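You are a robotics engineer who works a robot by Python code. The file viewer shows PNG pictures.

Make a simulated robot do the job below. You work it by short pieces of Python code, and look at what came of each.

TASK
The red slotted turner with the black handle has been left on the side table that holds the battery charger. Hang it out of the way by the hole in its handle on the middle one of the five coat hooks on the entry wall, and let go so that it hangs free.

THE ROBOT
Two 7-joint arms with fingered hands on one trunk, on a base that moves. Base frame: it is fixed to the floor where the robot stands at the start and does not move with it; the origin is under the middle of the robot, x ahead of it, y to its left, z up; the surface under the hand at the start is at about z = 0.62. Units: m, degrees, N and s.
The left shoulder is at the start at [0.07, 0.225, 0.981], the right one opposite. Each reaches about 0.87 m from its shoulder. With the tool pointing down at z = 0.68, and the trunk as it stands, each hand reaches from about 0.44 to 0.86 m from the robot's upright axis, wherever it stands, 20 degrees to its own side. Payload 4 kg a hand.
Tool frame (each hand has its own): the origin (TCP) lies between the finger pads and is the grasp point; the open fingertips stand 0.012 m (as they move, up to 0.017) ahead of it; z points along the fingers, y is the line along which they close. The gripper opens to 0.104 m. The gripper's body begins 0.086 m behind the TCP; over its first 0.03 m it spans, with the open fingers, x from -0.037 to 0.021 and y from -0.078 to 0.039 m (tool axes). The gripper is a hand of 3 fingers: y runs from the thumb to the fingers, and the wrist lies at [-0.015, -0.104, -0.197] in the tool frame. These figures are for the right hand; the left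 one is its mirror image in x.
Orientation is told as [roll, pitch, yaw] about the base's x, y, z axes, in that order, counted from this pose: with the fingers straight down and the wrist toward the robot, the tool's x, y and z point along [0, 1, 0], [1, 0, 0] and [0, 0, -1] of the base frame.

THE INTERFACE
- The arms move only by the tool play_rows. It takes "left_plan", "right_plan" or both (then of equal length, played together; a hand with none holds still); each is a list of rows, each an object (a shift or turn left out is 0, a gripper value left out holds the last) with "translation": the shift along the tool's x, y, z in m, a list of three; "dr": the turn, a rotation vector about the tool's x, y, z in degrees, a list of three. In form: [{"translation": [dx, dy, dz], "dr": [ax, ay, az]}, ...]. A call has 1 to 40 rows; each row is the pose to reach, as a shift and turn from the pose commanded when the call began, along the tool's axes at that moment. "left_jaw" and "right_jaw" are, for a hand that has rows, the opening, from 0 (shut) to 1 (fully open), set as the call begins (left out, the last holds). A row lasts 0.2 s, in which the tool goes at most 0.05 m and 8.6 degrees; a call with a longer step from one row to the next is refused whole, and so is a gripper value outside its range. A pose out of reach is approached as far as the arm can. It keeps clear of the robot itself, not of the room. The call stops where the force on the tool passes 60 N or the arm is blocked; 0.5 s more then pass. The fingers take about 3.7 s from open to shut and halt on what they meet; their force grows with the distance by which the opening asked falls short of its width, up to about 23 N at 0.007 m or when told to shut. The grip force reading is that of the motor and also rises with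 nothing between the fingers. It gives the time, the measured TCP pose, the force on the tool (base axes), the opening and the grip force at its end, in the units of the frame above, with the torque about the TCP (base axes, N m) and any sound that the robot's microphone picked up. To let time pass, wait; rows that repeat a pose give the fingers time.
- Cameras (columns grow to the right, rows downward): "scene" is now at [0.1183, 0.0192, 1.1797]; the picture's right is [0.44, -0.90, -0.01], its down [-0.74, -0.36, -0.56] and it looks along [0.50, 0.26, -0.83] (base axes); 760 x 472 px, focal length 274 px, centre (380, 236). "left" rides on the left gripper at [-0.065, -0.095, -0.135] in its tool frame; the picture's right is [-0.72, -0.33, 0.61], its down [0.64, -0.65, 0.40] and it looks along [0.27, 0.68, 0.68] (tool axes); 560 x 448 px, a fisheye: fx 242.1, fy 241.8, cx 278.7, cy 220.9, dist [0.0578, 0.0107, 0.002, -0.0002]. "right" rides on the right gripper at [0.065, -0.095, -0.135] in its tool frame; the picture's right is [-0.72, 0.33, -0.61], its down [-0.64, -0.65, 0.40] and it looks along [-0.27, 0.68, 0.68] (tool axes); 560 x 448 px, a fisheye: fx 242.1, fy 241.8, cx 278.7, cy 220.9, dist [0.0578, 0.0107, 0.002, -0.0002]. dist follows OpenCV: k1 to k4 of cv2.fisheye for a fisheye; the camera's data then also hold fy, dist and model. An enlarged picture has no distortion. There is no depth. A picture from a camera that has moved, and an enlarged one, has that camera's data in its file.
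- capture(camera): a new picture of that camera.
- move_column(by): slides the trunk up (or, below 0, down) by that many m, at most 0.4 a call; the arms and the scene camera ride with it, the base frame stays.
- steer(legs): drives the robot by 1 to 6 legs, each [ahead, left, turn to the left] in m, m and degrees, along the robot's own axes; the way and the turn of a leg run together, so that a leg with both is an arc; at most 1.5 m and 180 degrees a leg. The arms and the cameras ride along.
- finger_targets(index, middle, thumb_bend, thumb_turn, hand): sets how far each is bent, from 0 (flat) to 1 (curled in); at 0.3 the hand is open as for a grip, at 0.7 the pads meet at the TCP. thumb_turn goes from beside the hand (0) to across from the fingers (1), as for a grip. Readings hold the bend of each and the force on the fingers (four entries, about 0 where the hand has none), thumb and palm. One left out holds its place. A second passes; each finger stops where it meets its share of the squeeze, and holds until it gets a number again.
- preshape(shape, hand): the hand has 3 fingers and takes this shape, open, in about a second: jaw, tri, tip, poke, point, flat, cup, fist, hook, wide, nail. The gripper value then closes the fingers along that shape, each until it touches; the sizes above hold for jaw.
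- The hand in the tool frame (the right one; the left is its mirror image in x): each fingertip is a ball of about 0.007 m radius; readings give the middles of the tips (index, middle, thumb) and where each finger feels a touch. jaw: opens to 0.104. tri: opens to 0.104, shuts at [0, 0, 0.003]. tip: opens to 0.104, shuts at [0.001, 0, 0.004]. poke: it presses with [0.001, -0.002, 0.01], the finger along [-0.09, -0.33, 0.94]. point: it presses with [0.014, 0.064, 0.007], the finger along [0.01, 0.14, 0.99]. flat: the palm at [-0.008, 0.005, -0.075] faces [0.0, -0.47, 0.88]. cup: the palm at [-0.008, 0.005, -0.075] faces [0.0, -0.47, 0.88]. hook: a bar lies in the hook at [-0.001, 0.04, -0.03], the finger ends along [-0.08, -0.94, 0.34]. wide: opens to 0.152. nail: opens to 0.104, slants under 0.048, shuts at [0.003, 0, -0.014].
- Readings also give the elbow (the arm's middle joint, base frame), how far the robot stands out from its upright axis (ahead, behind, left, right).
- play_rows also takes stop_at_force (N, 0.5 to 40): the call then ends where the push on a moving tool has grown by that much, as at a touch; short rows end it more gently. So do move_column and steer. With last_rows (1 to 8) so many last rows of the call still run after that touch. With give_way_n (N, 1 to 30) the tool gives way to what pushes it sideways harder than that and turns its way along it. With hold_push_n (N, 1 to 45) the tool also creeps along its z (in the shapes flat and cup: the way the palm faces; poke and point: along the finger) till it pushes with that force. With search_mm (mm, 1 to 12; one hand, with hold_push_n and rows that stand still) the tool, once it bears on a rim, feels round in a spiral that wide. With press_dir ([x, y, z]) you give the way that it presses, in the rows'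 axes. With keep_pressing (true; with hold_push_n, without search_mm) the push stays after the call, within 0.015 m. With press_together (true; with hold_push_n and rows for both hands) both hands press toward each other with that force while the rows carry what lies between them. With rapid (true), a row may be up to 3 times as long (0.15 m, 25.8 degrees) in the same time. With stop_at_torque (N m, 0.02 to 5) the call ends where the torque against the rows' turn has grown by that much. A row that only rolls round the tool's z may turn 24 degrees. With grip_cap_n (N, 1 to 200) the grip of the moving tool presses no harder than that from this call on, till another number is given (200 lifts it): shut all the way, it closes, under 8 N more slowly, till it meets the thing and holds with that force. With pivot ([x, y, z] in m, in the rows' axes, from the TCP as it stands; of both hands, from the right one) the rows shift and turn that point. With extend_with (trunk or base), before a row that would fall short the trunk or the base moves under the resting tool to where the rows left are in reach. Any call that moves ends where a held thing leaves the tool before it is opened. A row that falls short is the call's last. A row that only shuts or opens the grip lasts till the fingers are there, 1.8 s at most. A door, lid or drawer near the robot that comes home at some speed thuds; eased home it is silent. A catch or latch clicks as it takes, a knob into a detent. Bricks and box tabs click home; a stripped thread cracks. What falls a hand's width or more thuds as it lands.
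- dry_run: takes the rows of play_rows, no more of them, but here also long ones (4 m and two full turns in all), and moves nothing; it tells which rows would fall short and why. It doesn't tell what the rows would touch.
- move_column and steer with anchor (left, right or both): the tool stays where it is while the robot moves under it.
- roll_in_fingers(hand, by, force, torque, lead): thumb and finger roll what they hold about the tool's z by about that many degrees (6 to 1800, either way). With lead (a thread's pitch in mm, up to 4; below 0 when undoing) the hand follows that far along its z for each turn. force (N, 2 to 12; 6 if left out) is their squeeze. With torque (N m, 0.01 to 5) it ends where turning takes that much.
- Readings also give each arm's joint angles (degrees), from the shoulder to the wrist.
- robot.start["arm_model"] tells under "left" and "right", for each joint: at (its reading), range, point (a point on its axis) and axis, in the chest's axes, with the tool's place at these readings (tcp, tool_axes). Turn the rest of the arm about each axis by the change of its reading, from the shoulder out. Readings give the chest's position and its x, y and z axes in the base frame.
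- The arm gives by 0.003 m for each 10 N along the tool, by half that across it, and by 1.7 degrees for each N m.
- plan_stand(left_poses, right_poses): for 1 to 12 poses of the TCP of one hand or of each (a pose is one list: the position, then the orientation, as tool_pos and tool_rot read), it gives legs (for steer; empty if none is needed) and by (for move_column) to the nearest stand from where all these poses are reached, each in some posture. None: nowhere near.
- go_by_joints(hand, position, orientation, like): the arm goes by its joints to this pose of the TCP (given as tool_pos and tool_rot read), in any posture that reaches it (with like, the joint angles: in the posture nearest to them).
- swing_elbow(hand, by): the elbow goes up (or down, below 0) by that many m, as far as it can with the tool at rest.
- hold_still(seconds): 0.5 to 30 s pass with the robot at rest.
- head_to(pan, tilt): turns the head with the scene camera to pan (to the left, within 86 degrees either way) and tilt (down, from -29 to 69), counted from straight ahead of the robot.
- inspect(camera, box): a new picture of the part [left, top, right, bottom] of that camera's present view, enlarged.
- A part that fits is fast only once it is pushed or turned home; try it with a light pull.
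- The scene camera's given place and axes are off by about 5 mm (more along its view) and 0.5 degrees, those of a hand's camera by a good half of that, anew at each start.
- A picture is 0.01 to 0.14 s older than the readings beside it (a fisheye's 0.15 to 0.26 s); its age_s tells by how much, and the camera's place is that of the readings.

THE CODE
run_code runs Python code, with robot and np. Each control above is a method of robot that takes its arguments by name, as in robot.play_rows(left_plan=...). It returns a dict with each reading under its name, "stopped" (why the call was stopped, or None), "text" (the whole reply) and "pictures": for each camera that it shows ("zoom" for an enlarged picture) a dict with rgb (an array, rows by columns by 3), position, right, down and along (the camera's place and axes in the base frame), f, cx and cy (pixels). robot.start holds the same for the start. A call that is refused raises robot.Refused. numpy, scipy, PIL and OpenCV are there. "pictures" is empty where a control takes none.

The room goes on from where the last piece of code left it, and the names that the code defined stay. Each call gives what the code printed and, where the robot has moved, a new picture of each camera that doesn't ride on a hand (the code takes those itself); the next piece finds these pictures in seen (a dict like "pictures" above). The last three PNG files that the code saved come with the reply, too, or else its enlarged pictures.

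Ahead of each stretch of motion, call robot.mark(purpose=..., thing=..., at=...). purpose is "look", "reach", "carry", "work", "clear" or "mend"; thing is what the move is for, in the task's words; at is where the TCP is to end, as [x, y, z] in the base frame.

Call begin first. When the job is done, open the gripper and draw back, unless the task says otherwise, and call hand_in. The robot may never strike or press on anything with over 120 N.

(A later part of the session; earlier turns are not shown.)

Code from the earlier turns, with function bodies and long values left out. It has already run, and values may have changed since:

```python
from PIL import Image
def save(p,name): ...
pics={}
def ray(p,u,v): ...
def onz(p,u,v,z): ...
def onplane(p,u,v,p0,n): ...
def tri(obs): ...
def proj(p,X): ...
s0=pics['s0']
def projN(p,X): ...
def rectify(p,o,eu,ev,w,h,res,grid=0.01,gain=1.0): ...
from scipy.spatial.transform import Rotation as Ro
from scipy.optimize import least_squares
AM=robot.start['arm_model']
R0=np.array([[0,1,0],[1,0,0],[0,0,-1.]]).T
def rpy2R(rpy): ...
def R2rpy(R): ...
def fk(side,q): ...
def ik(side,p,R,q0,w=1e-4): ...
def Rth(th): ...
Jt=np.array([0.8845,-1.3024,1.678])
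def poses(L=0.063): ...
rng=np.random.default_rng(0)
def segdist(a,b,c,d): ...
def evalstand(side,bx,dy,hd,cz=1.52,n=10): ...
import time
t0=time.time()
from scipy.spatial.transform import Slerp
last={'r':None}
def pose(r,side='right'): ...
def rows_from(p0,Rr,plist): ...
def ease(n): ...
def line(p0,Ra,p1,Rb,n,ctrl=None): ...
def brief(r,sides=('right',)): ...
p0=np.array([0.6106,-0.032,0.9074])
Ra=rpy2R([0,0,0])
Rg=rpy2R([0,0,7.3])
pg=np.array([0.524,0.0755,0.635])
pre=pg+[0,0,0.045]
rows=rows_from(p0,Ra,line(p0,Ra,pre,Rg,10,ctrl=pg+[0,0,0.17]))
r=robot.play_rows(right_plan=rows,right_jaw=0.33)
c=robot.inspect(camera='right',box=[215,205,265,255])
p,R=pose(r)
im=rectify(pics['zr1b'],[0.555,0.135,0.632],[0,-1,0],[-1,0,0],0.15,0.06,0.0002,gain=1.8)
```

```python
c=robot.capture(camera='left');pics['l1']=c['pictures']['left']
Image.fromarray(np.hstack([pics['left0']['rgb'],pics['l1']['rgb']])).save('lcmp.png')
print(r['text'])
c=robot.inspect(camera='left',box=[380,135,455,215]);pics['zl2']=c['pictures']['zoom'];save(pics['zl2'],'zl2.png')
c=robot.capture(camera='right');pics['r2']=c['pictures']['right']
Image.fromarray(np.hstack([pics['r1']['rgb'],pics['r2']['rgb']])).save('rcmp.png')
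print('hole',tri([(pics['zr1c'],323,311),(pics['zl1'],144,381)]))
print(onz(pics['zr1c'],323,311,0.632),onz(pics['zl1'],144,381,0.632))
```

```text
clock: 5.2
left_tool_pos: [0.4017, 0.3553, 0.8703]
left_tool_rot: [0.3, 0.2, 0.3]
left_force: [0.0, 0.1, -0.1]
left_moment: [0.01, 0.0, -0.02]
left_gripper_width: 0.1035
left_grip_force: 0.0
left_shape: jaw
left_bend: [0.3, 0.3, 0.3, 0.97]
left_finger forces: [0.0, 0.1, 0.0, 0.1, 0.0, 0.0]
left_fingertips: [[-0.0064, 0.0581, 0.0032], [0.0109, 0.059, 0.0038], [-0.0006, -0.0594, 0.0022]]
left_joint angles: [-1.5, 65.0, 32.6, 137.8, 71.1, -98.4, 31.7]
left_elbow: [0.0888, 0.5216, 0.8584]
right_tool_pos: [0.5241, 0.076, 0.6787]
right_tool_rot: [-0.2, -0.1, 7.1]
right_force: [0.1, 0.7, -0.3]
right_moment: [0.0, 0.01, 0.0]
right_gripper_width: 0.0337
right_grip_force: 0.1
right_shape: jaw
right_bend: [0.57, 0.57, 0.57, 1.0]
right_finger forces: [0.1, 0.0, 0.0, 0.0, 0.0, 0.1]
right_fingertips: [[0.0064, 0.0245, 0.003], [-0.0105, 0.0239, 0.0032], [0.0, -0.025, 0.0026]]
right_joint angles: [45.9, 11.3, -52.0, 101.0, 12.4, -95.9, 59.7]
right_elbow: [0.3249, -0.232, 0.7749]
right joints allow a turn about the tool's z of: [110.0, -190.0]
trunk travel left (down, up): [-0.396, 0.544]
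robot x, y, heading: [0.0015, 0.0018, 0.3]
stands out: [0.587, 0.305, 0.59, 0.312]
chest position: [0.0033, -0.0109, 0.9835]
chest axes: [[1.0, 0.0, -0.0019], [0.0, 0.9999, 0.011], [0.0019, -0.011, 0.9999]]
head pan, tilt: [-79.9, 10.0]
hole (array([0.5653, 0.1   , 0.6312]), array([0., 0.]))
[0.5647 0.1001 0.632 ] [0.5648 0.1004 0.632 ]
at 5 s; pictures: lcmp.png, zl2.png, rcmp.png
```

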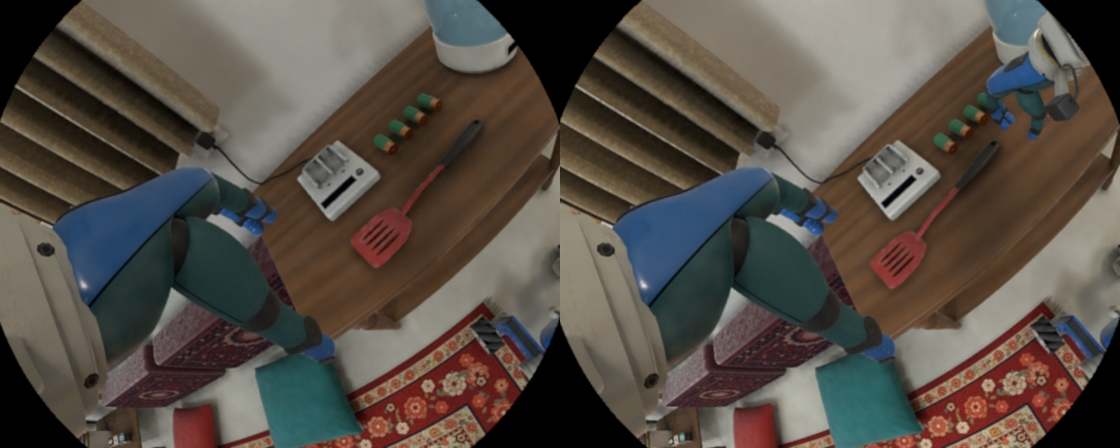

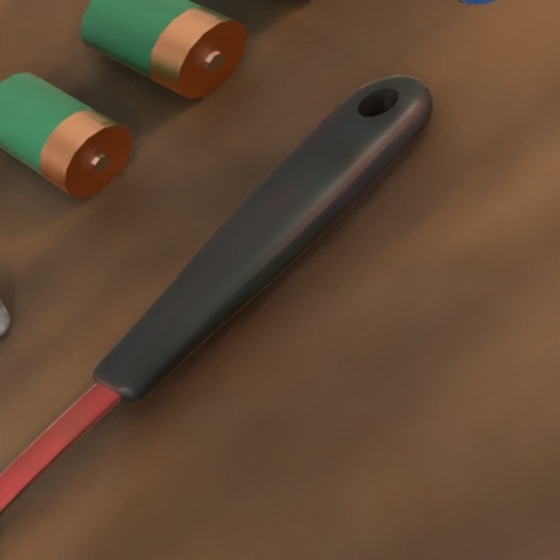

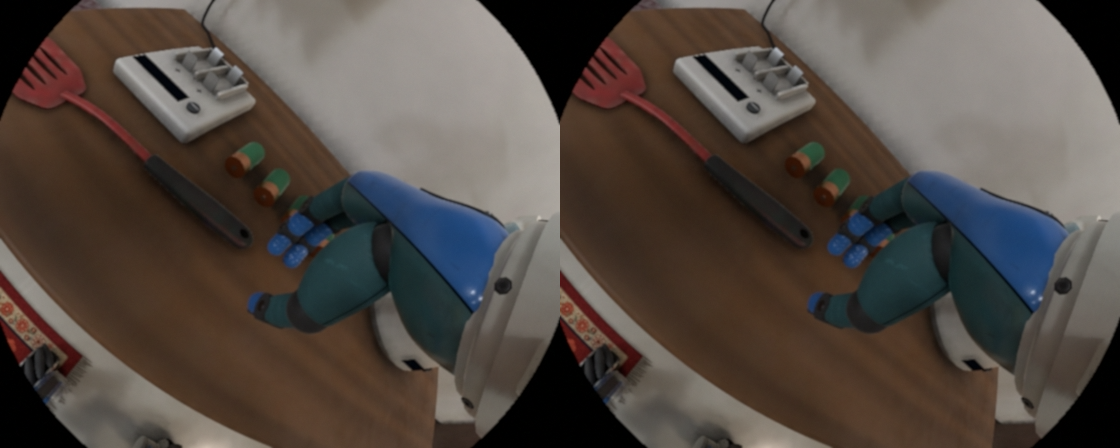

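```python
ims=[rectify(pics[n],[0.585,0.225,0.6315],[0,-1,0],[-1,0,0],0.15,0.07,0.0002,gain=1.8) for n in ('zr1b','zl2')]
Image.fromarray(np.vstack(ims)).save('handle2.png')
print('batt1 nub',tri([(pics['zr1b'],440,168),(pics['zl2'],99,162)]), onz(pics['zr1b'],440,168,0.631), onz(pics['zl2'],99,162,0.631))
print('batt2',onz(pics['zl2'],214,61,0.631))
print('charger corner',onz(pics['zr1b'],236,60,0.62))
im=rectify(pics['zr1c'],[0.580,0.115,0.6315],[0,-1,0],[-1,0,0],0.03,0.03,0.00005,grid=0.002,gain=2.5)
Image.fromarray(im).save('hole.png')
```

```text
batt1 nub (array([0.62  , 0.1568, 0.6296]), array([0.0001, 0.0001])) [0.6185 0.1566 0.631 ] [0.619  0.1573 0.631 ]
batt2 [0.6201 0.1115 0.631 ]
charger corner [0.6001 0.2128 0.62  ]
at 5 s; pictures: handle2.png, hole.png
```

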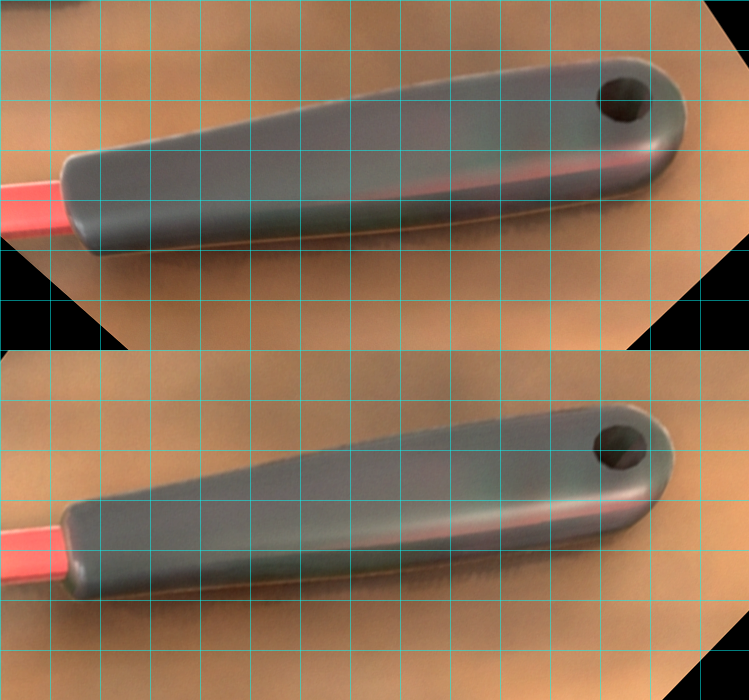

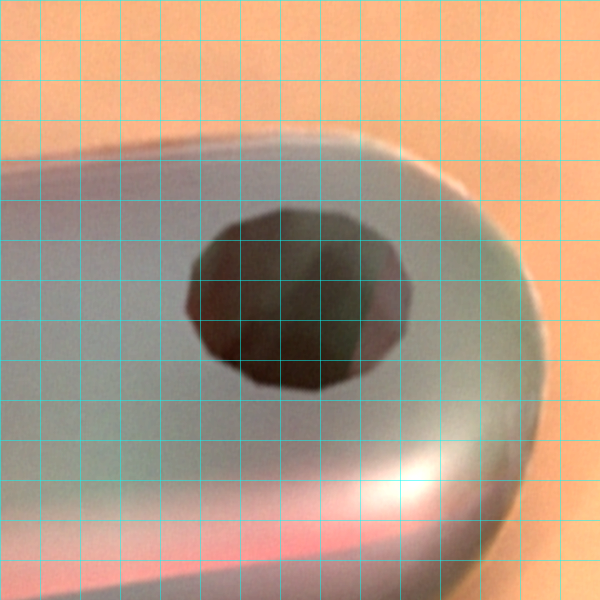

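```python
cmd={'right':(pre.copy(),Rg.copy())}
def go(plist,side='right',**kw):
    p0,Rr=cmd[side]
    r=robot.play_rows(**{side+'_plan':rows_from(p0,Rr,plist)},**kw)
    cmd[side]=(np.array(plist[-1][0]),plist[-1][1]) if r['stopped'] is None else pose(r,side)
    brief(r,(side,));return r
Rg=rpy2R([0,0,10.1]);pg=np.array([0.554,0.162,0.6295])
robot.mark(purpose='reach',thing='red slotted turner',at=pg.tolist())
r=go(line(*cmd['right'],pg+[0,0,0.022],Rg,5,ctrl=pg+[0,0,0.052]))
time.sleep(0.3)
c=robot.inspect(camera='right',box=[170,170,340,340]);pics['zr2']=c['pictures']['zoom'];save(pics['zr2'],'zr2.png')
c=robot.capture(camera='right');pics['r3']=c['pictures']['right'];save(pics['r3'],'r3.png')
im=rectify(pics['zr2'],[0.585,0.225,0.6315],[0,-1,0],[-1,0,0],0.15,0.07,0.0002,gain=1.8)
Image.fromarray(im).save('handle2.png')
```

```text
stopped None clock 6.7
  right tool_pos [0.5517, 0.1642, 0.6497]
  right tool_rot [-0.2, -0.2, 10.1]
  right force [0.1, -0.4, -1.0]
  right moment [-0.03, -0.03, -0.01]
  right gripper_width 0.0337
  right grip_force 0.0
  right finger forces [0.1, 0.0, 0.1, 0.0, 0.0, 0.0]
  right fingertips [[0.0064, 0.0245, 0.003], [-0.0105, 0.0239, 0.0032], [0.0, -0.025, 0.0026]]
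  right joint angles [54.6, 0.7, -57.2, 78.9, 14.0, -84.3, 62.2]
  * right joints allow a turn about the tool's z of [40.0, -120.0]
at 7 s; pictures: scene, zr2.png, r3.png, handle2.png
```

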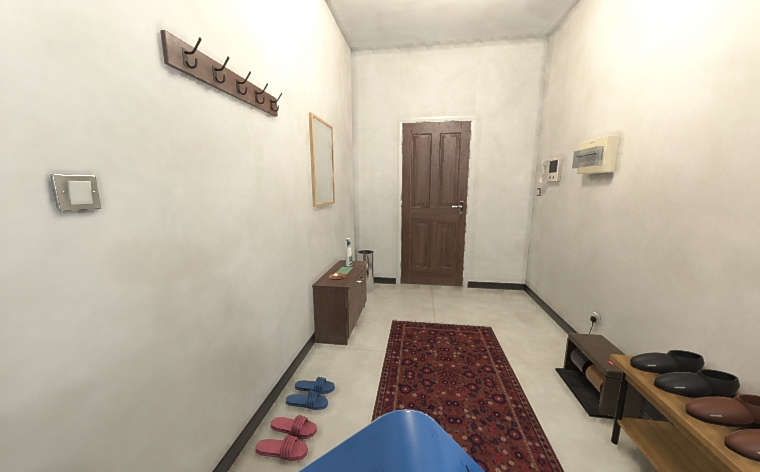

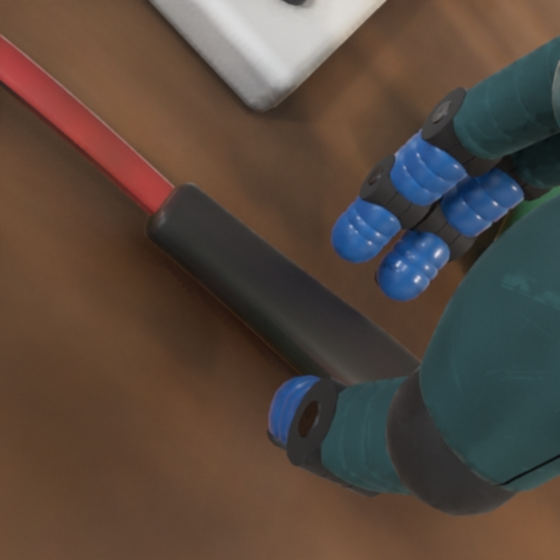

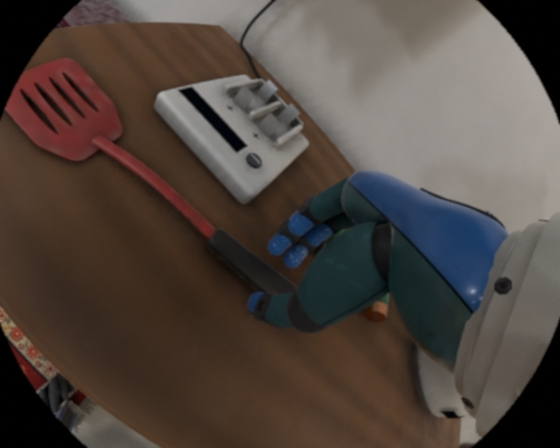

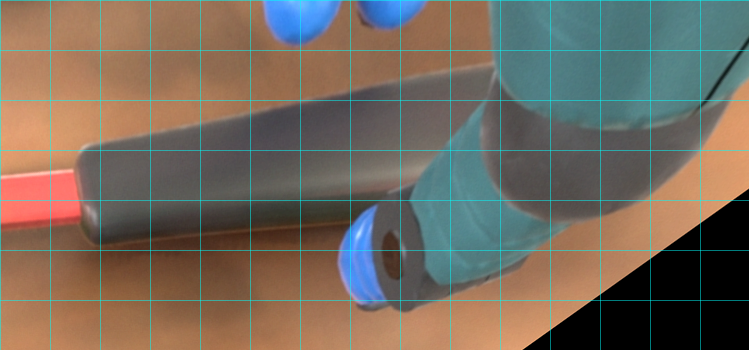

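```python
def tool_from_cam(p,side='right'):
    ref=pics[side+'0'];p0,Rr=pose(robot.start,side)
    C0=np.array([ref['right'],ref['down'],ref['along']]).T;C=np.array([p['right'],p['down'],p['along']]).T
    R=Ro.from_matrix(C@C0.T@Rr).as_matrix();t=Rr.T@(ref['position']-p0)
    return p['position']-R@t,R
for n in ('zr1','zr2','r3'):
    p,R=tool_from_cam(pics[n]);print(n,p,R2rpy(R),pics[n]['age_s'])
c=robot.inspect(camera='right',box=[170,170,340,340]);pics['zr3']=c['pictures']['zoom'];print(c['text'],c.keys())
p,R=tool_from_cam(pics['zr3']);print(p,R2rpy(R))
c=robot.inspect(camera='left',box=[380,135,455,215]);pics['zl3']=c['pictures']['zoom'];save(pics['zl3'],'zl3.png')
ims=[rectify(pics[n],[0.585,0.225,0.6315],[0,-1,0],[-1,0,0],0.15,0.07,0.0002,gain=1.8) for n in ('zr1b','zr3','zl3')]
Image.fromarray(np.vstack(ims)).save('handle2.png')
```

```text
zr1 [0.5244 0.0767 0.6801] [-0.2876 -0.0257  7.0753] 0.18
zr2 [0.5528 0.1635 0.6511] [-0.2745 -0.2441 10.0724] 0.184
r3 [0.5528 0.1635 0.6511] [-0.2745 -0.2441 10.0724] 0.184
2.94 times; it has an f, cx and cy of its own dict_keys(['stopped', 'text', '2.94 times; it has an f, cx and cy of its own', 'pictures'])
[0.5528 0.1635 0.6511] [-0.2745 -0.2441 10.0724]
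at 7 s; pictures: zl3.png, handle2.png
```

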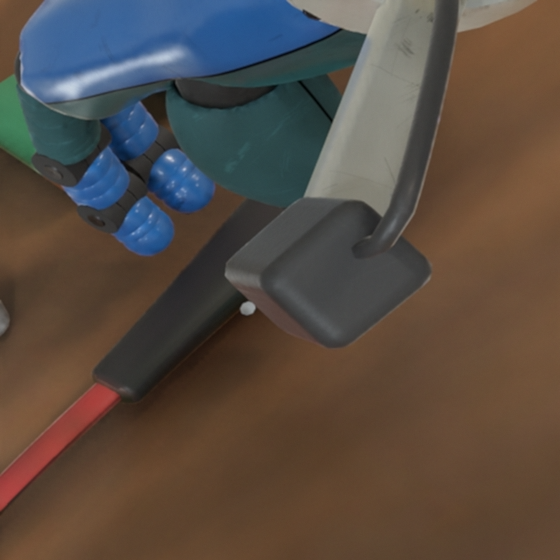

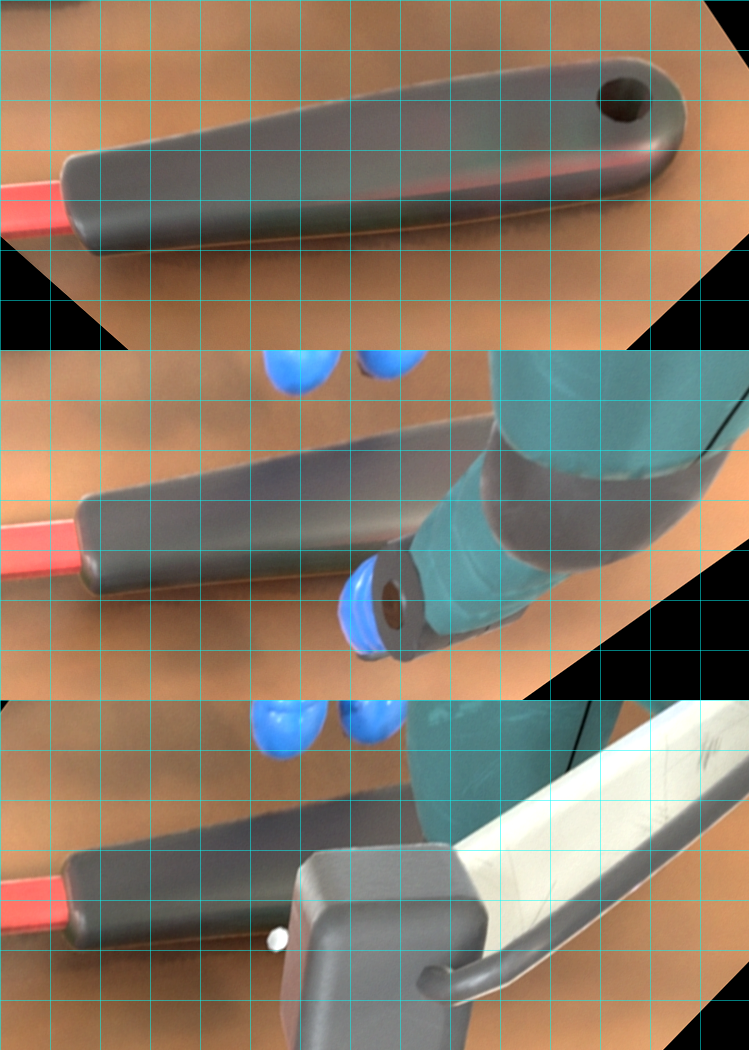

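```python
pg=np.array([0.5552,0.1615,0.6285])
r=go(line(*cmd['right'],pg,Rg,5),stop_at_force=3)
time.sleep(0.3)
c=robot.inspect(camera='right',box=[200,200,330,330]);pics['zr4']=c['pictures']['zoom'];save(pics['zr4'],'zr4.png')
print(tool_from_cam(pics['zr4'])[0])
```

```text
stopped stopped in row 5 (right hand): the force on the tool changed by as much as was asked; the commanded pose now lies on the row's line, as far along as the tool got clock 8.5
  right tool_pos [0.5537, 0.1637, 0.6322]
  right tool_rot [-0.1, -0.2, 10.1]
  right force [0.0, -0.1, 1.4]
  right moment [-0.02, 0.01, 0.03]
  right gripper_width 0.0339
  right grip_force 0.1
  right finger forces [0.0, 0.1, 0.0, 0.1, 0.9, 0.1]
  right fingertips [[0.0064, 0.0245, 0.003], [-0.0105, 0.0239, 0.0032], [0.0, -0.025, 0.0026]]
  right joint angles [53.5, 0.4, -58.0, 76.9, 13.0, -82.0, 62.3]
  * right_touch [None, None, [0.0033, -0.0281, 0.0117]]
  * right joints allow a turn about the tool's z of [40.0, -110.0]
  * stopped in row 5 (right hand) the force on the tool changed by as much as was asked; the commanded pose now lies on the row's line, as far along as the tool got
[0.5529 0.1638 0.6337]
at 8 s; pictures: scene, zr4.png
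```

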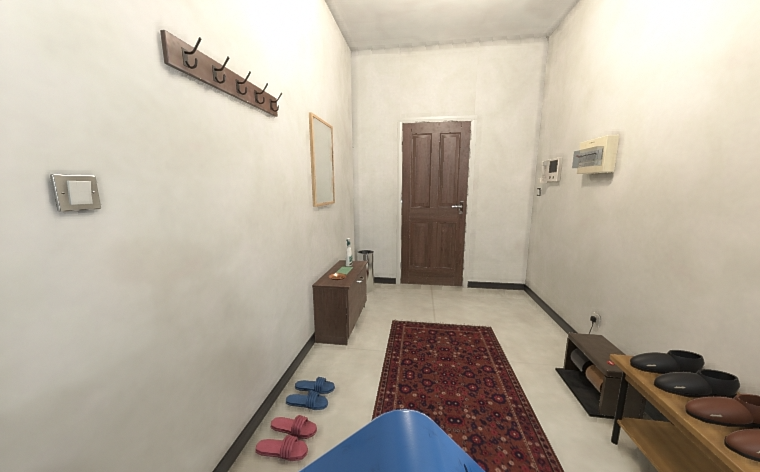

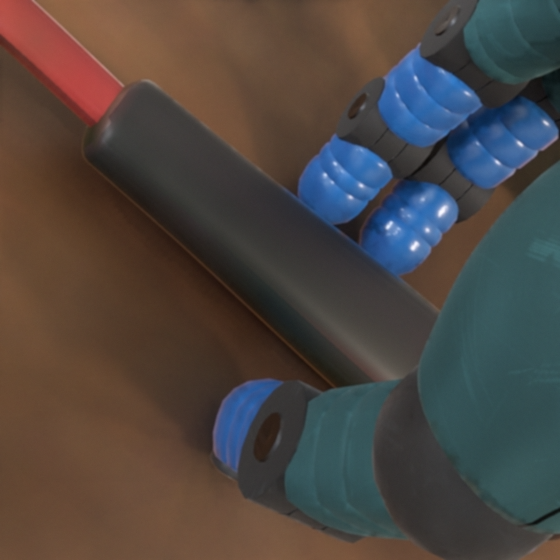

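```python
r=robot.play_rows(right_plan=[{'translation':[0,0,0]}],right_jaw=0);brief(r)
time.sleep(0.3)
c=robot.inspect(camera='right',box=[200,200,330,330]);pics['zr5']=c['pictures']['zoom'];save(pics['zr5'],'zr5.png')
c=robot.capture(camera='right');pics['r5']=c['pictures']['right'];save(pics['r5'],'r5.png')
print(tool_from_cam(pics['zr5'])[0])
```

```text
stopped None clock 9.9
  right tool_pos [0.554, 0.1635, 0.632]
  right tool_rot [-0.1, -0.3, 10.1]
  right force [0.2, 0.4, 0.2]
  right moment [0.0, 0.01, -0.01]
  right gripper_width 0.0165
  right grip_force 23.0
  right finger forces [15.1, 7.7, 0.1, 0.1, 22.4, 0.1]
  right fingertips [[0.0069, 0.0139, 0.0037], [-0.0113, 0.0145, 0.0044], [0.0003, -0.0171, 0.0034]]
  right joint angles [53.5, 0.4, -58.0, 77.0, 13.0, -82.0, 62.4]
  * left_mean force [0.2, -0.08, -0.1]
  * right_mean force [-0.14, -0.03, 0.79]
  * right_touch [[0.0073, 0.0106, 0.004], [-0.0111, 0.011, 0.0045], [-0.0004, -0.012, 0.004]]
  * right joints allow a turn about the tool's z of [40.0, -110.0]
[0.5532 0.1635 0.6334]
at 10 s; pictures: scene, zr5.png, r5.png
```

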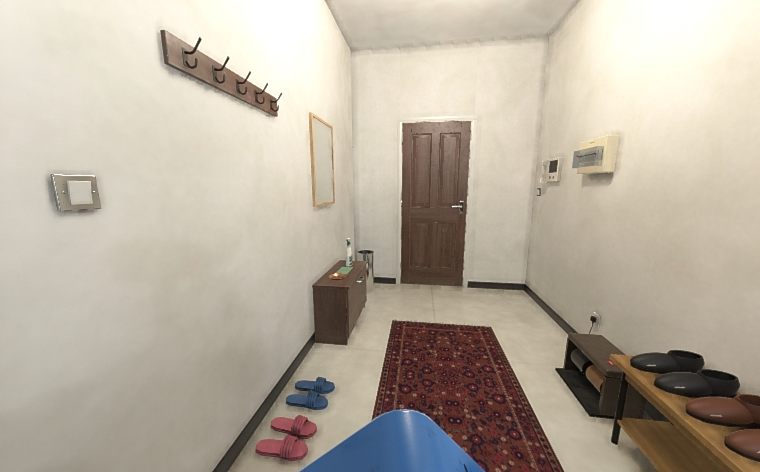

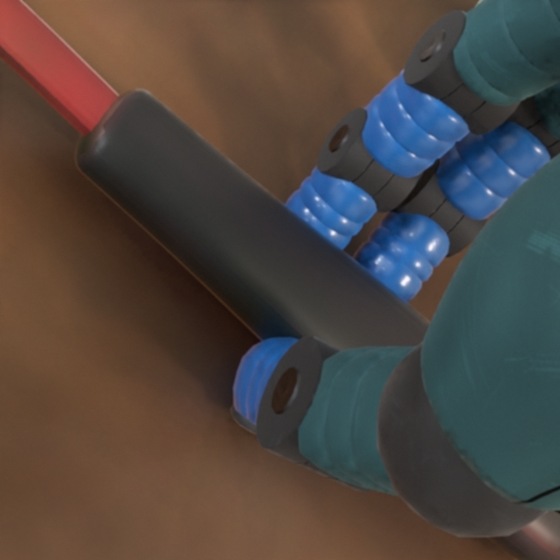

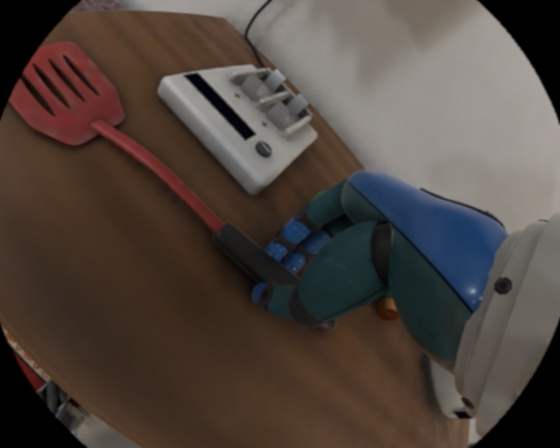

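```python
cmd['right']=(np.array([0.555,0.1617,0.633]),Rg)
up=np.array([0.55,0.11,0.77])
robot.mark(purpose='carry',thing='red slotted turner',at=[0.82,-1.30,1.69])
r=go(line(*cmd['right'],up,Rg,7,ctrl=[0.555,0.1617,0.73]))
time.sleep(0.3)
c=robot.capture(camera='right');pics['r6']=c['pictures']['right']
c=robot.capture(camera='left');pics['l6']=c['pictures']['left']
Image.fromarray(np.hstack([pics['r6']['rgb'],pics['l6']['rgb']])).save('rl.png')
c=robot.inspect(camera='right',box=[200,200,330,330]);pics['zr6']=c['pictures']['zoom'];save(pics['zr6'],'zr6.png')
print(tool_from_cam(pics['zr6'])[0])
```

```text
stopped None clock 11.8
  right tool_pos [0.5502, 0.1121, 0.769]
  right tool_rot [-0.2, -0.2, 10.1]
  right force [1.4, 0.1, -1.0]
  right moment [-0.04, 0.0, -0.03]
  right gripper_width 0.016
  right grip_force 22.7
  right finger forces [13.9, 8.5, 0.0, 0.0, 22.3, 0.1]
  right fingertips [[0.0069, 0.0139, 0.0037], [-0.0101, 0.0146, 0.0037], [0.0003, -0.0171, 0.0034]]
  right joint angles [64.0, 12.1, -52.4, 95.5, 28.0, -97.5, 63.2]
  * right_touch [[0.0071, 0.0101, 0.0045], [-0.0098, 0.0116, 0.004], [-0.0007, -0.0115, 0.0022]]
  * right joints allow a turn about the tool's z of [90.0, -150.0]
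[0.5496 0.111  0.7707]
at 12 s; pictures: scene, rl.png, zr6.png
```

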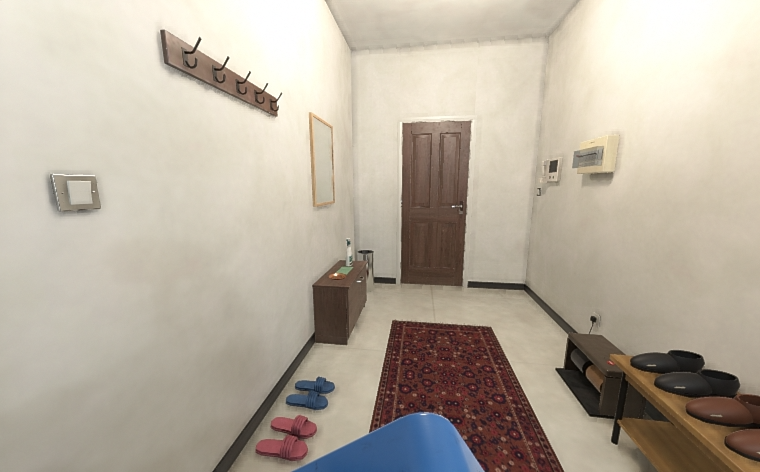

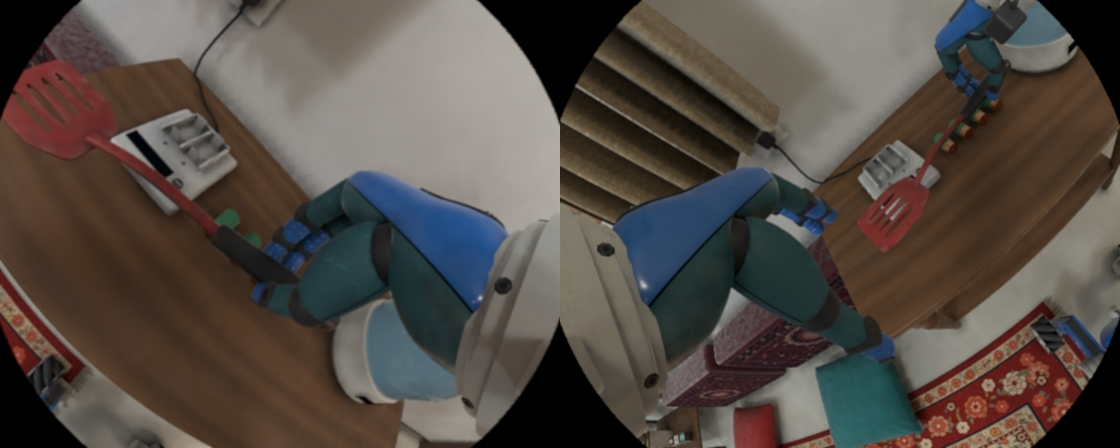

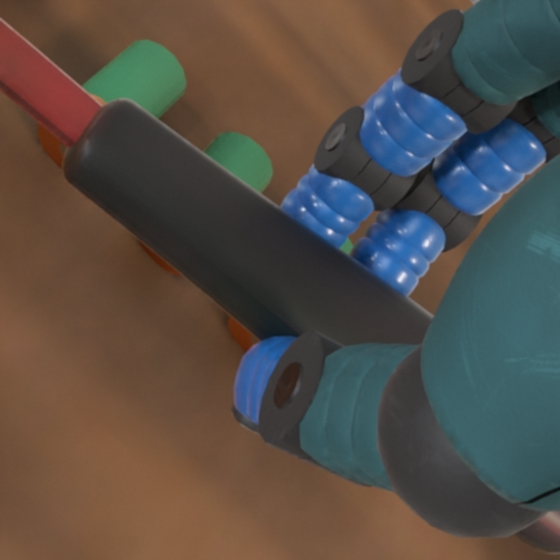

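```python
c=robot.inspect(camera='left',box=[290,70,440,260]);pics['zl6']=c['pictures']['zoom'];save(pics['zl6'],'zl6.png')
c=robot.inspect(camera='right',box=[0,55,125,165]);pics['zr6b']=c['pictures']['zoom'];save(pics['zr6b'],'zr6b.png')
ims=[rectify(pics[n],[0.57,0.41,0.620],[0,-1,0],[-1,0,0],0.12,0.10,0.00025,gain=1.3) for n in ('r3','r5','l1','r1')]
ims+=[rectify(pics[n],[0.55,0.323,0.620],[0,-1,0],[-1,0,0],0.12,0.10,0.00025,gain=1.3) for n in ('z0','zl0')]
Image.fromarray(np.vstack([np.hstack(ims[:3]),np.hstack(ims[3:])])).save('blade.png')
```

```text
at 12 s; pictures: zl6.png, zr6b.png, blade.png
```

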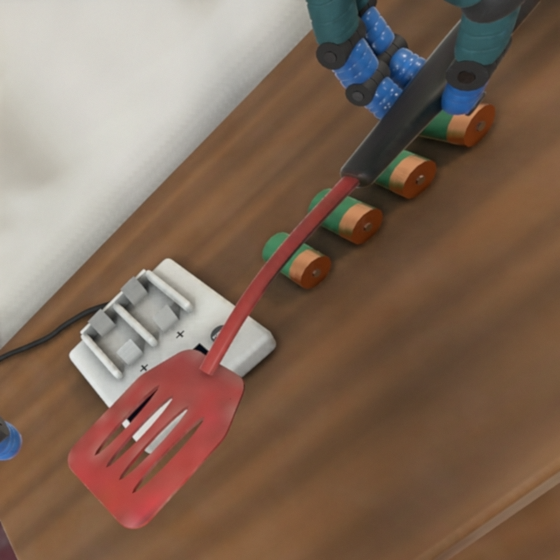

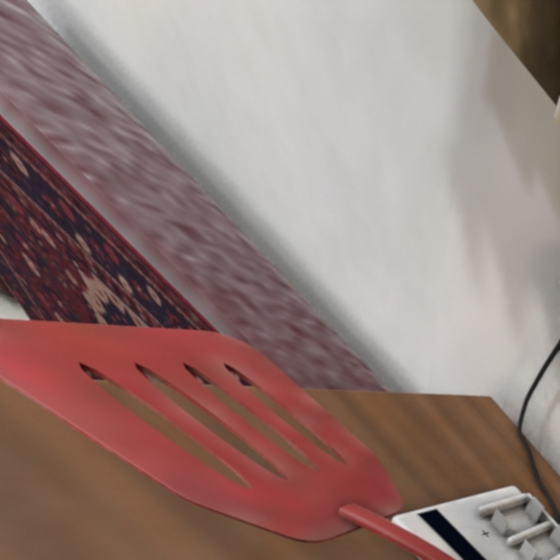

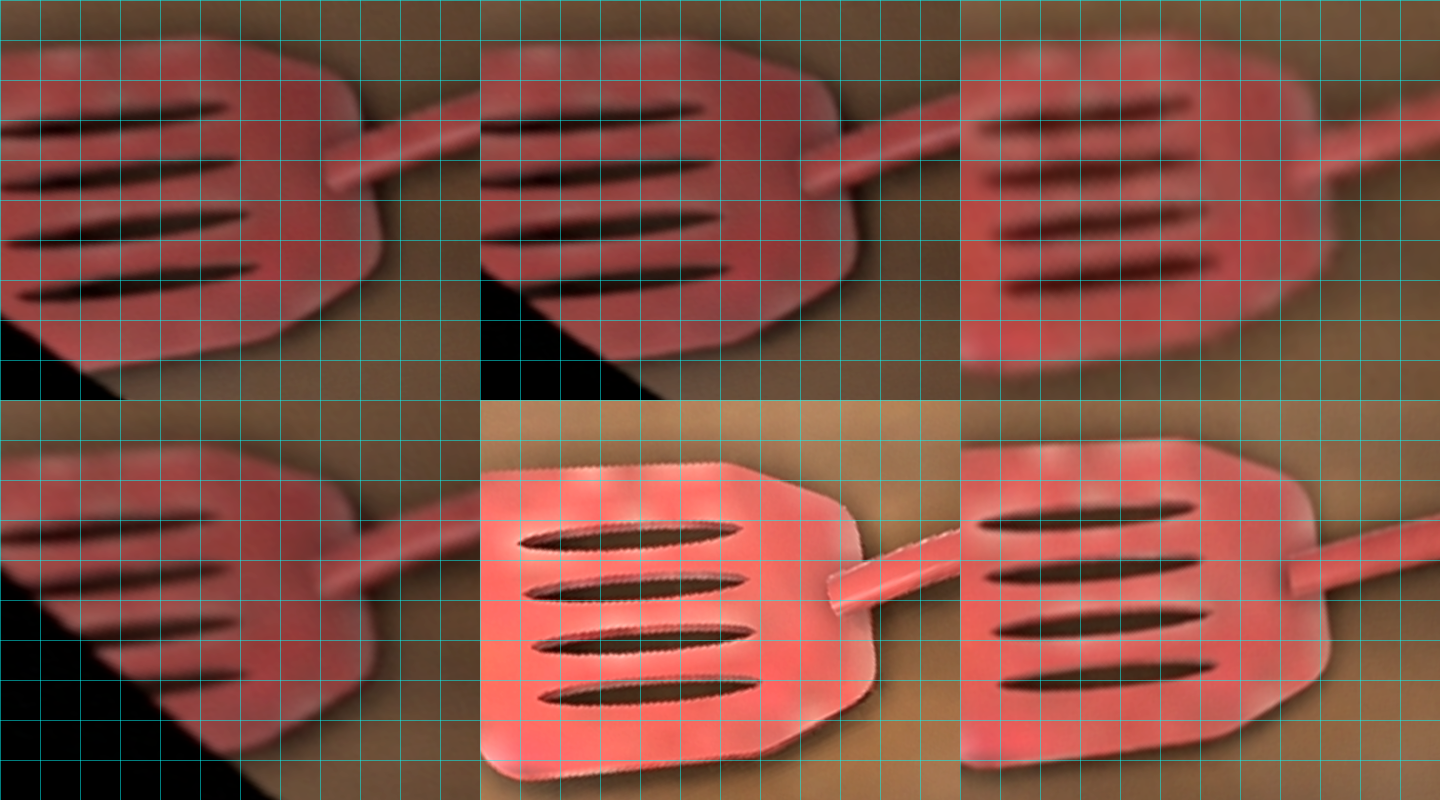

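```python
L6=[(157,388),(173,398),(187,409),(203,420),(95,457),(107,469),(120,481),(133,493)]
R6=[(346,464),(318,469),(286,478),(250,486),(224,364),(183,362),(135,363),(80,363)]
Rt=tool_from_cam(pics['zr6b'])[1];pt=tool_from_cam(pics['zr6b'])[0]
P=np.array([tri([(pics['zl6'],*a),(pics['zr6b'],*b)])[0] for a,b in zip(L6,R6)])
Pt=(P-pt)@Rt;print(Pt)
# same points on the table (first place)
def rc(u,v): return np.array([0.55-v*0.00025,0.323-u*0.00025,0.62])
A=[(262,127),(268,178),(275,231),(282,283),(37,144),(43,196),(50,248),(57,299)]
B=[(237,107),(243,160),(252,213),(258,266),(16,125),(23,178),(31,232),(37,285)]
P0=np.array([tri([(pics['z0'],*proj(pics['z0'],rc(*a))),(pics['zl0'],*proj(pics['zl0'],rc(*b)))])[0] for a,b in zip(A,B)]);print(P0)
def frame(P):
    x=(P[4:]-P[:4]).mean(0);x/=np.linalg.norm(x);y=(P[0]+P[4]-P[3]-P[7]);y-=x*(x@y);y/=np.linalg.norm(y);return np.array([x,y,np.cross(x,y)]).T
F0=rpy2R([0,0,7.3]).T@frame(P0);F=frame(Pt)
print(np.degrees(Ro.from_matrix(F0).as_rotvec()),np.degrees(Ro.from_matrix(F@F0.T).as_rotvec()))
ps=[list(p)+list(R2rpy(R)) for p,R in poses()]
print(np.array(ps))
print(robot.plan_stand(right_poses=ps)['text'])
```

```text
[[ 0.188   0.0179  0.0251]
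 [ 0.1875  0.0037  0.0238]
 [ 0.1878 -0.0093  0.0243]
 [ 0.1876 -0.0225  0.0237]
 [ 0.243   0.0166  0.0231]
 [ 0.243   0.0031  0.0222]
 [ 0.2425 -0.0105  0.0217]
 [ 0.242  -0.0237  0.0208]]
[[0.5294 0.2632 0.6065]
 [0.516  0.2616 0.6066]
 [0.5018 0.2594 0.6075]
 [0.4885 0.2577 0.6071]
 [0.5243 0.3203 0.6075]
 [0.5105 0.3184 0.608 ]
 [0.4965 0.3163 0.6087]
 [0.4833 0.3147 0.6083]]
[1.0887 1.2271 1.9899] [ 1.494   1.1769 -3.1786]
[[  0.8213  -1.3024   1.6855  -5.       0.      90.    ]
 [  0.8404  -1.3024   1.613  -45.       0.      90.    ]
 [  0.8975  -1.3024   1.586  -90.       0.      90.    ]]
legs: [[0.375, -1.125, 0.0]]
by: 0.5
at 12 s; pictures: scene
```

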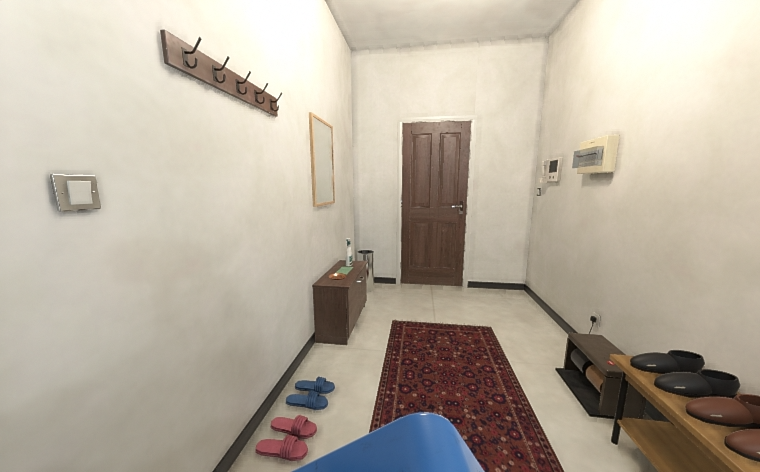

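```python
print([onz(s0,*uv,0.06) for uv in [(357,347),(367,352),(476,410),(462,401),(467,442),(342,372)]])
print('table leg',onz(s0,517,377,0.0))
r=robot.move_column(by=0.4);brief(r);print(r['trunk travel left (down, up)'],r['stands out'])
time.sleep(0.3)
c=robot.inspect(camera='right',box=[0,55,125,165]);pics['zr7b']=c['pictures']['zoom'];save(pics['zr7b'],'zr7b.png')
c=robot.capture(camera='scene');pics['s2']=c['pictures']['scene']
u,v=proj(pics['s2'],Jt+[0.005,0,0.015])
c=robot.inspect(camera='scene',box=[int(u-25),int(v-16),int(u+25),int(v+16)]);pics['z2']=c['pictures']['zoom'];save(pics['z2'],'z2.png')
```

```text
[array([0.2927, 0.2186, 0.06  ]), array([0.2936, 0.1752, 0.06  ]), array([ 0.2931, -0.2491,  0.06  ]), array([ 0.2977, -0.1983,  0.06  ]), array([ 0.1934, -0.2463,  0.06  ]), array([0.1913, 0.2259, 0.06  ])]
table leg [ 0.4772 -0.3758  0.    ]
stopped None clock 17.3
  right tool_pos [0.5497, 0.1114, 1.1683]
  right tool_rot [-0.3, -0.2, 10.1]
  right force [-0.6, 0.1, -0.2]
  right moment [-0.06, -0.04, -0.01]
  right gripper_width 0.0158
  right grip_force 23.7
  right finger forces [13.8, 8.3, 0.0, 0.0, 22.0, 0.1]
  right fingertips [[0.0069, 0.0139, 0.0037], [-0.0101, 0.0146, 0.0037], [0.0017, -0.0166, 0.0039]]
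  right joint angles [64.6, 11.6, -52.7, 94.7, 28.1, -97.3, 63.4]
  * right_touch [[0.0079, 0.0099, 0.0042], [-0.0109, 0.0115, 0.0036], [0.001, -0.0122, 0.0028]]
[-0.797, 0.143] [0.607, 0.305, 0.586, 0.318]
at 17 s; pictures: scene, zr7b.png, z2.png
```

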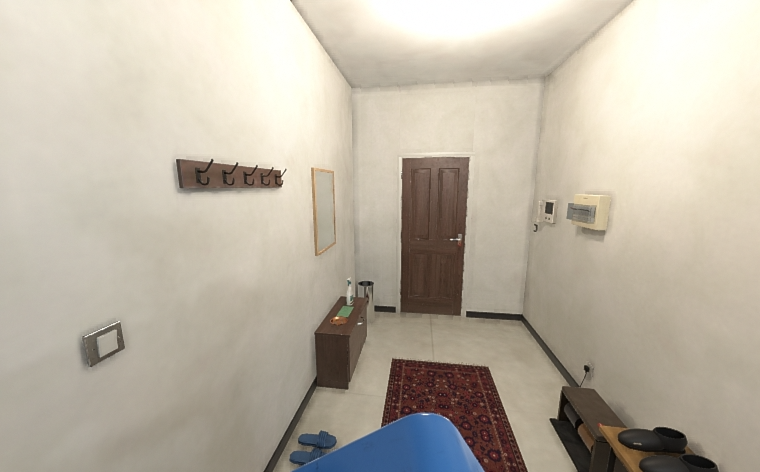

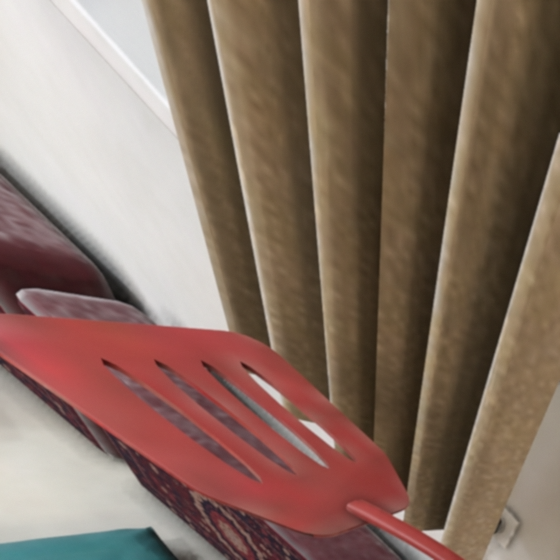

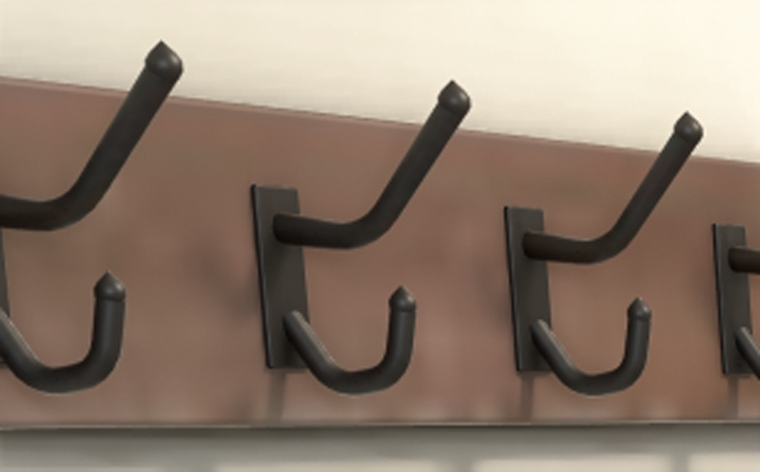

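```python
print('J apex',tri([(pics['z1c'],415,318),(pics['z2'],401,286)]))
print('U apex',tri([(pics['z1c'],471,68),(pics['z2'],452,80)]))
print('plate',tri([(pics['z1c'],249,193),(pics['z2'],253,185)]))
def camtool(p):
    pt,Rt=tool_from_cam(p);q=dict(p);q['position']=Rt.T@(p['position']-pt)
    for k in ('right','down','along'): q[k]=Rt.T@p[k]
    return q
# turner model: origin at the grasp, x to the blade, z down; as it lay on the table
M=np.array([[0.187,y,0.009] for y in (0.0202,0.0067,-0.0067,-0.0202)]+[[0.2425,y,0.009] for y in (0.0202,0.0067,-0.0067,-0.0202)])
def fitpose(p,uv,idx=None):
    q=camtool(p);idx=range(8) if idx is None else idx
    def f(x):
        R=Ro.from_rotvec(np.radians(x[:3])).as_matrix();out=[]
        for i,w in zip(idx,uv):
            o,d=ray(q,*w);X=R@M[i]+np.array([x[3]/1000,-0.0005,0.0035])-o;out+=list((X-d*(X@d))*1000)
        return np.r_[out,x[3]*0.5]
    s=least_squares(f,np.zeros(4));return s.x,np.sqrt(np.mean(s.fun**2))
R7=[(356,459),(328,468),(297,476),(262,482),(240,363),(201,361),(155,360),(103,360)]
print(fitpose(pics['zr6b'],R6));print(fitpose(pics['zr7b'],R7))
def rc2(u,v): return np.array([0.57-v*0.00025,0.41-u*0.00025,0.62])
print(fitpose(pics['r5'],[proj(pics['r5'],rc2(*a)) for a in [(226,109),(238,163),(243,217),(252,268)]],range(4)))
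print(fitpose(pics['r3'],[proj(pics['r3'],rc2(*a)) for a in [(229,107),(240,160),(250,214),(258,267),(6,244),(15,297)]],[0,1,2,3,6,7]))
```

```text
J apex (array([ 0.8839, -1.3005,  1.6782]), array([0.0004, 0.0004]))
U apex (array([ 0.8611, -1.3017,  1.7415]), array([0.0004, 0.0004]))
plate (array([ 0.9247, -1.2895,  1.7093]), array([0.0006, 0.0006]))
(array([ 3.3687, -1.8854, -1.0996, -2.4482]), np.float64(0.6912987121871357))
(array([ 2.2381, -1.6633,  0.136 , -2.7815]), np.float64(0.7778316387809829))
(array([1.2341, 0.5537, 0.4302, 0.0964]), np.float64(0.1982071523685204))
(array([ 6.8942, -2.6641,  0.4364, -4.026 ]), np.float64(1.2600179104235358))
at 17 s; pictures: none, as the robot has not moved
```

```python
r=robot.steer(legs=[[0.03,-0.75,0],[0.19,-0.54,0]]);brief(r);print(r['robot x, y, heading'],r['chest position'],r['chest axes'])
robot.mark(purpose='look',thing='middle coat hook',at=r['right_tool_pos'])
r=robot.head_to(pan=0,tilt=8);print(r['head pan, tilt'])
time.sleep(0.3)
c=robot.capture(camera='scene');pics['s3']=c['pictures']['scene']
def zoom(cam,X,hw,hh=None,name=None,full=None):
    full=full or robot.capture(camera=cam)['pictures'][cam]
    hh=hh or hw;u,v=proj(full,X)
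    p=robot.inspect(camera=cam,box=[int(round(u-hw)),int(round(v-hh)),int(round(u+hw)),int(round(v+hh))])['pictures']['zoom']
    if name: pics[name]=p;save(p,name+'.png')
    return p
zoom('scene',Jt+[0.005,0,0.015],40,30,'z3')
c=robot.capture(camera='right');pics['r8']=c['pictures']['right']
c=robot.capture(camera='left');pics['l8']=c['pictures']['left']
Image.fromarray(np.hstack([pics['r8']['rgb'],pics['l8']['rgb']])).save('rl.png')
print({k:v for k,v in pics['s3'].items() if k!='rgb'})
```

```text
stopped None clock 24.9
  right tool_pos [0.7783, -1.181, 1.1676]
  right tool_rot [-0.1, -0.2, 10.6]
  right force [-0.9, 0.1, -1.0]
  right moment [-0.05, -0.02, -0.01]
  right gripper_width 0.0157
  right grip_force 22.8
  right finger forces [14.2, 8.4, 0.0, 0.0, 22.6, 0.0]
  right fingertips [[0.0069, 0.0139, 0.0037], [-0.0101, 0.0146, 0.0037], [0.0017, -0.0166, 0.0039]]
  right joint angles [63.1, 13.9, -52.0, 100.0, 28.2, -99.1, 64.4]
  * right_touch [[0.0069, 0.0101, 0.004], [-0.0103, 0.011, 0.0048], [0.0011, -0.0119, 0.0032]]
[0.2241, -1.2954, 0.6] [0.2452, -1.2954, 1.3824] [[0.9999, 0.0081, -0.0131], [-0.0081, 1.0, -0.0013], [0.013, 0.0014, 0.9999]]
[-0.1, 8.0]
{'position': array([ 0.3935, -1.2925,  1.6524]), 'right': array([ 0.0071, -1.    ,  0.002 ]), 'down': array([-0.1518, -0.0031, -0.9884]), 'along': array([ 0.9884,  0.0067, -0.1518]), 'f': 274.0, 'cx': 380.0, 'cy': 236.0, 'age_s': 0.133}
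at 27 s; pictures: scene, z3.png, rl.png
```

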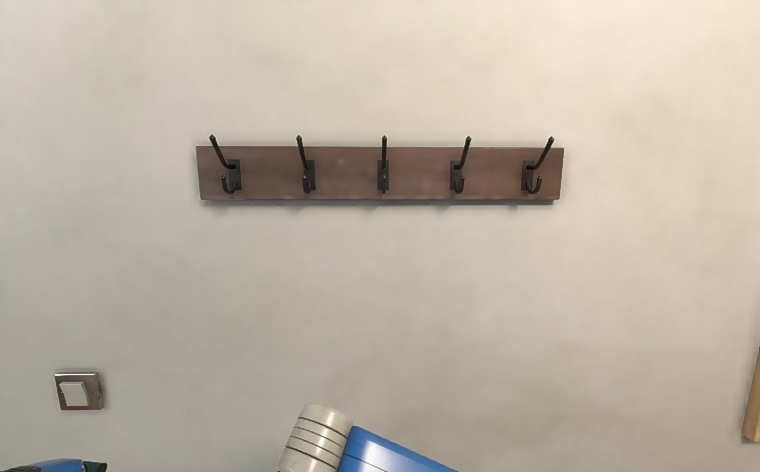

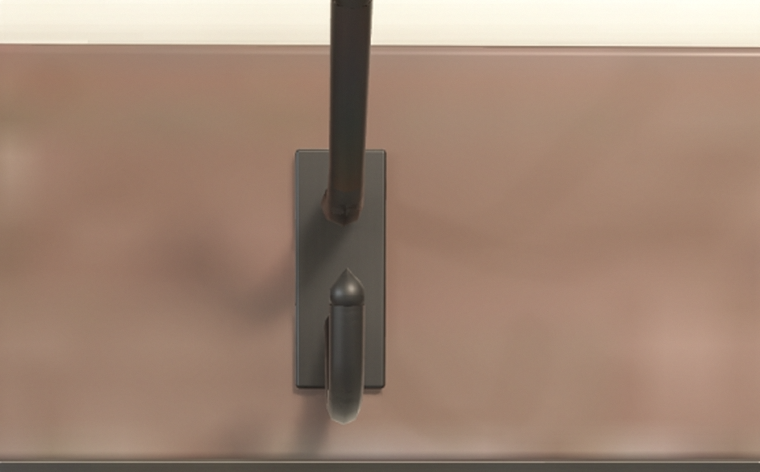

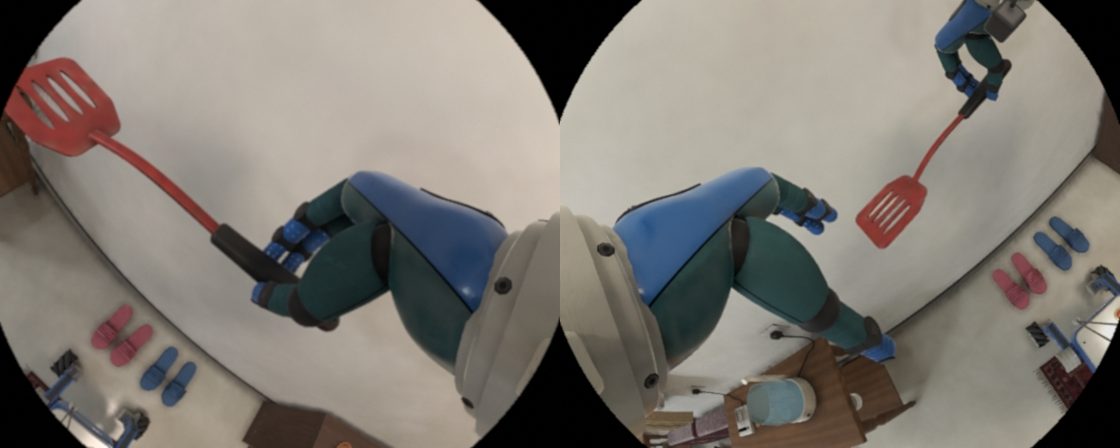

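```python
ps_=[]
for i,(u,v) in enumerate([(226,164),(384,164),(538,166)]):
    p=robot.inspect(camera='scene',box=[u-30,v-34,u+30,v+34])['pictures']['zoom'];pics['h%d'%i]=p;save(p,'h%d.png'%i);print(p['f'],p['cx'],p['cy'])
print('J apex',tri([(pics['z1c'],415,318),(pics['z2'],401,286),(pics['z3'],347,267)]))
print(pics['z3']['f'], (Jt-pics['z3']['position'])@pics['z3']['along']/pics['z3']['f'])
```

```text
1902.1 1448.9 735.8
1902.1 352.2 735.8
1902.1 -716.7 721.9
J apex (array([ 0.8813, -1.2965,  1.6801]), array([0.0032, 0.002 , 0.005 ]))
2155.7 0.0002232926613165097
at 27 s; pictures: h0.png, h1.png, h2.png
```

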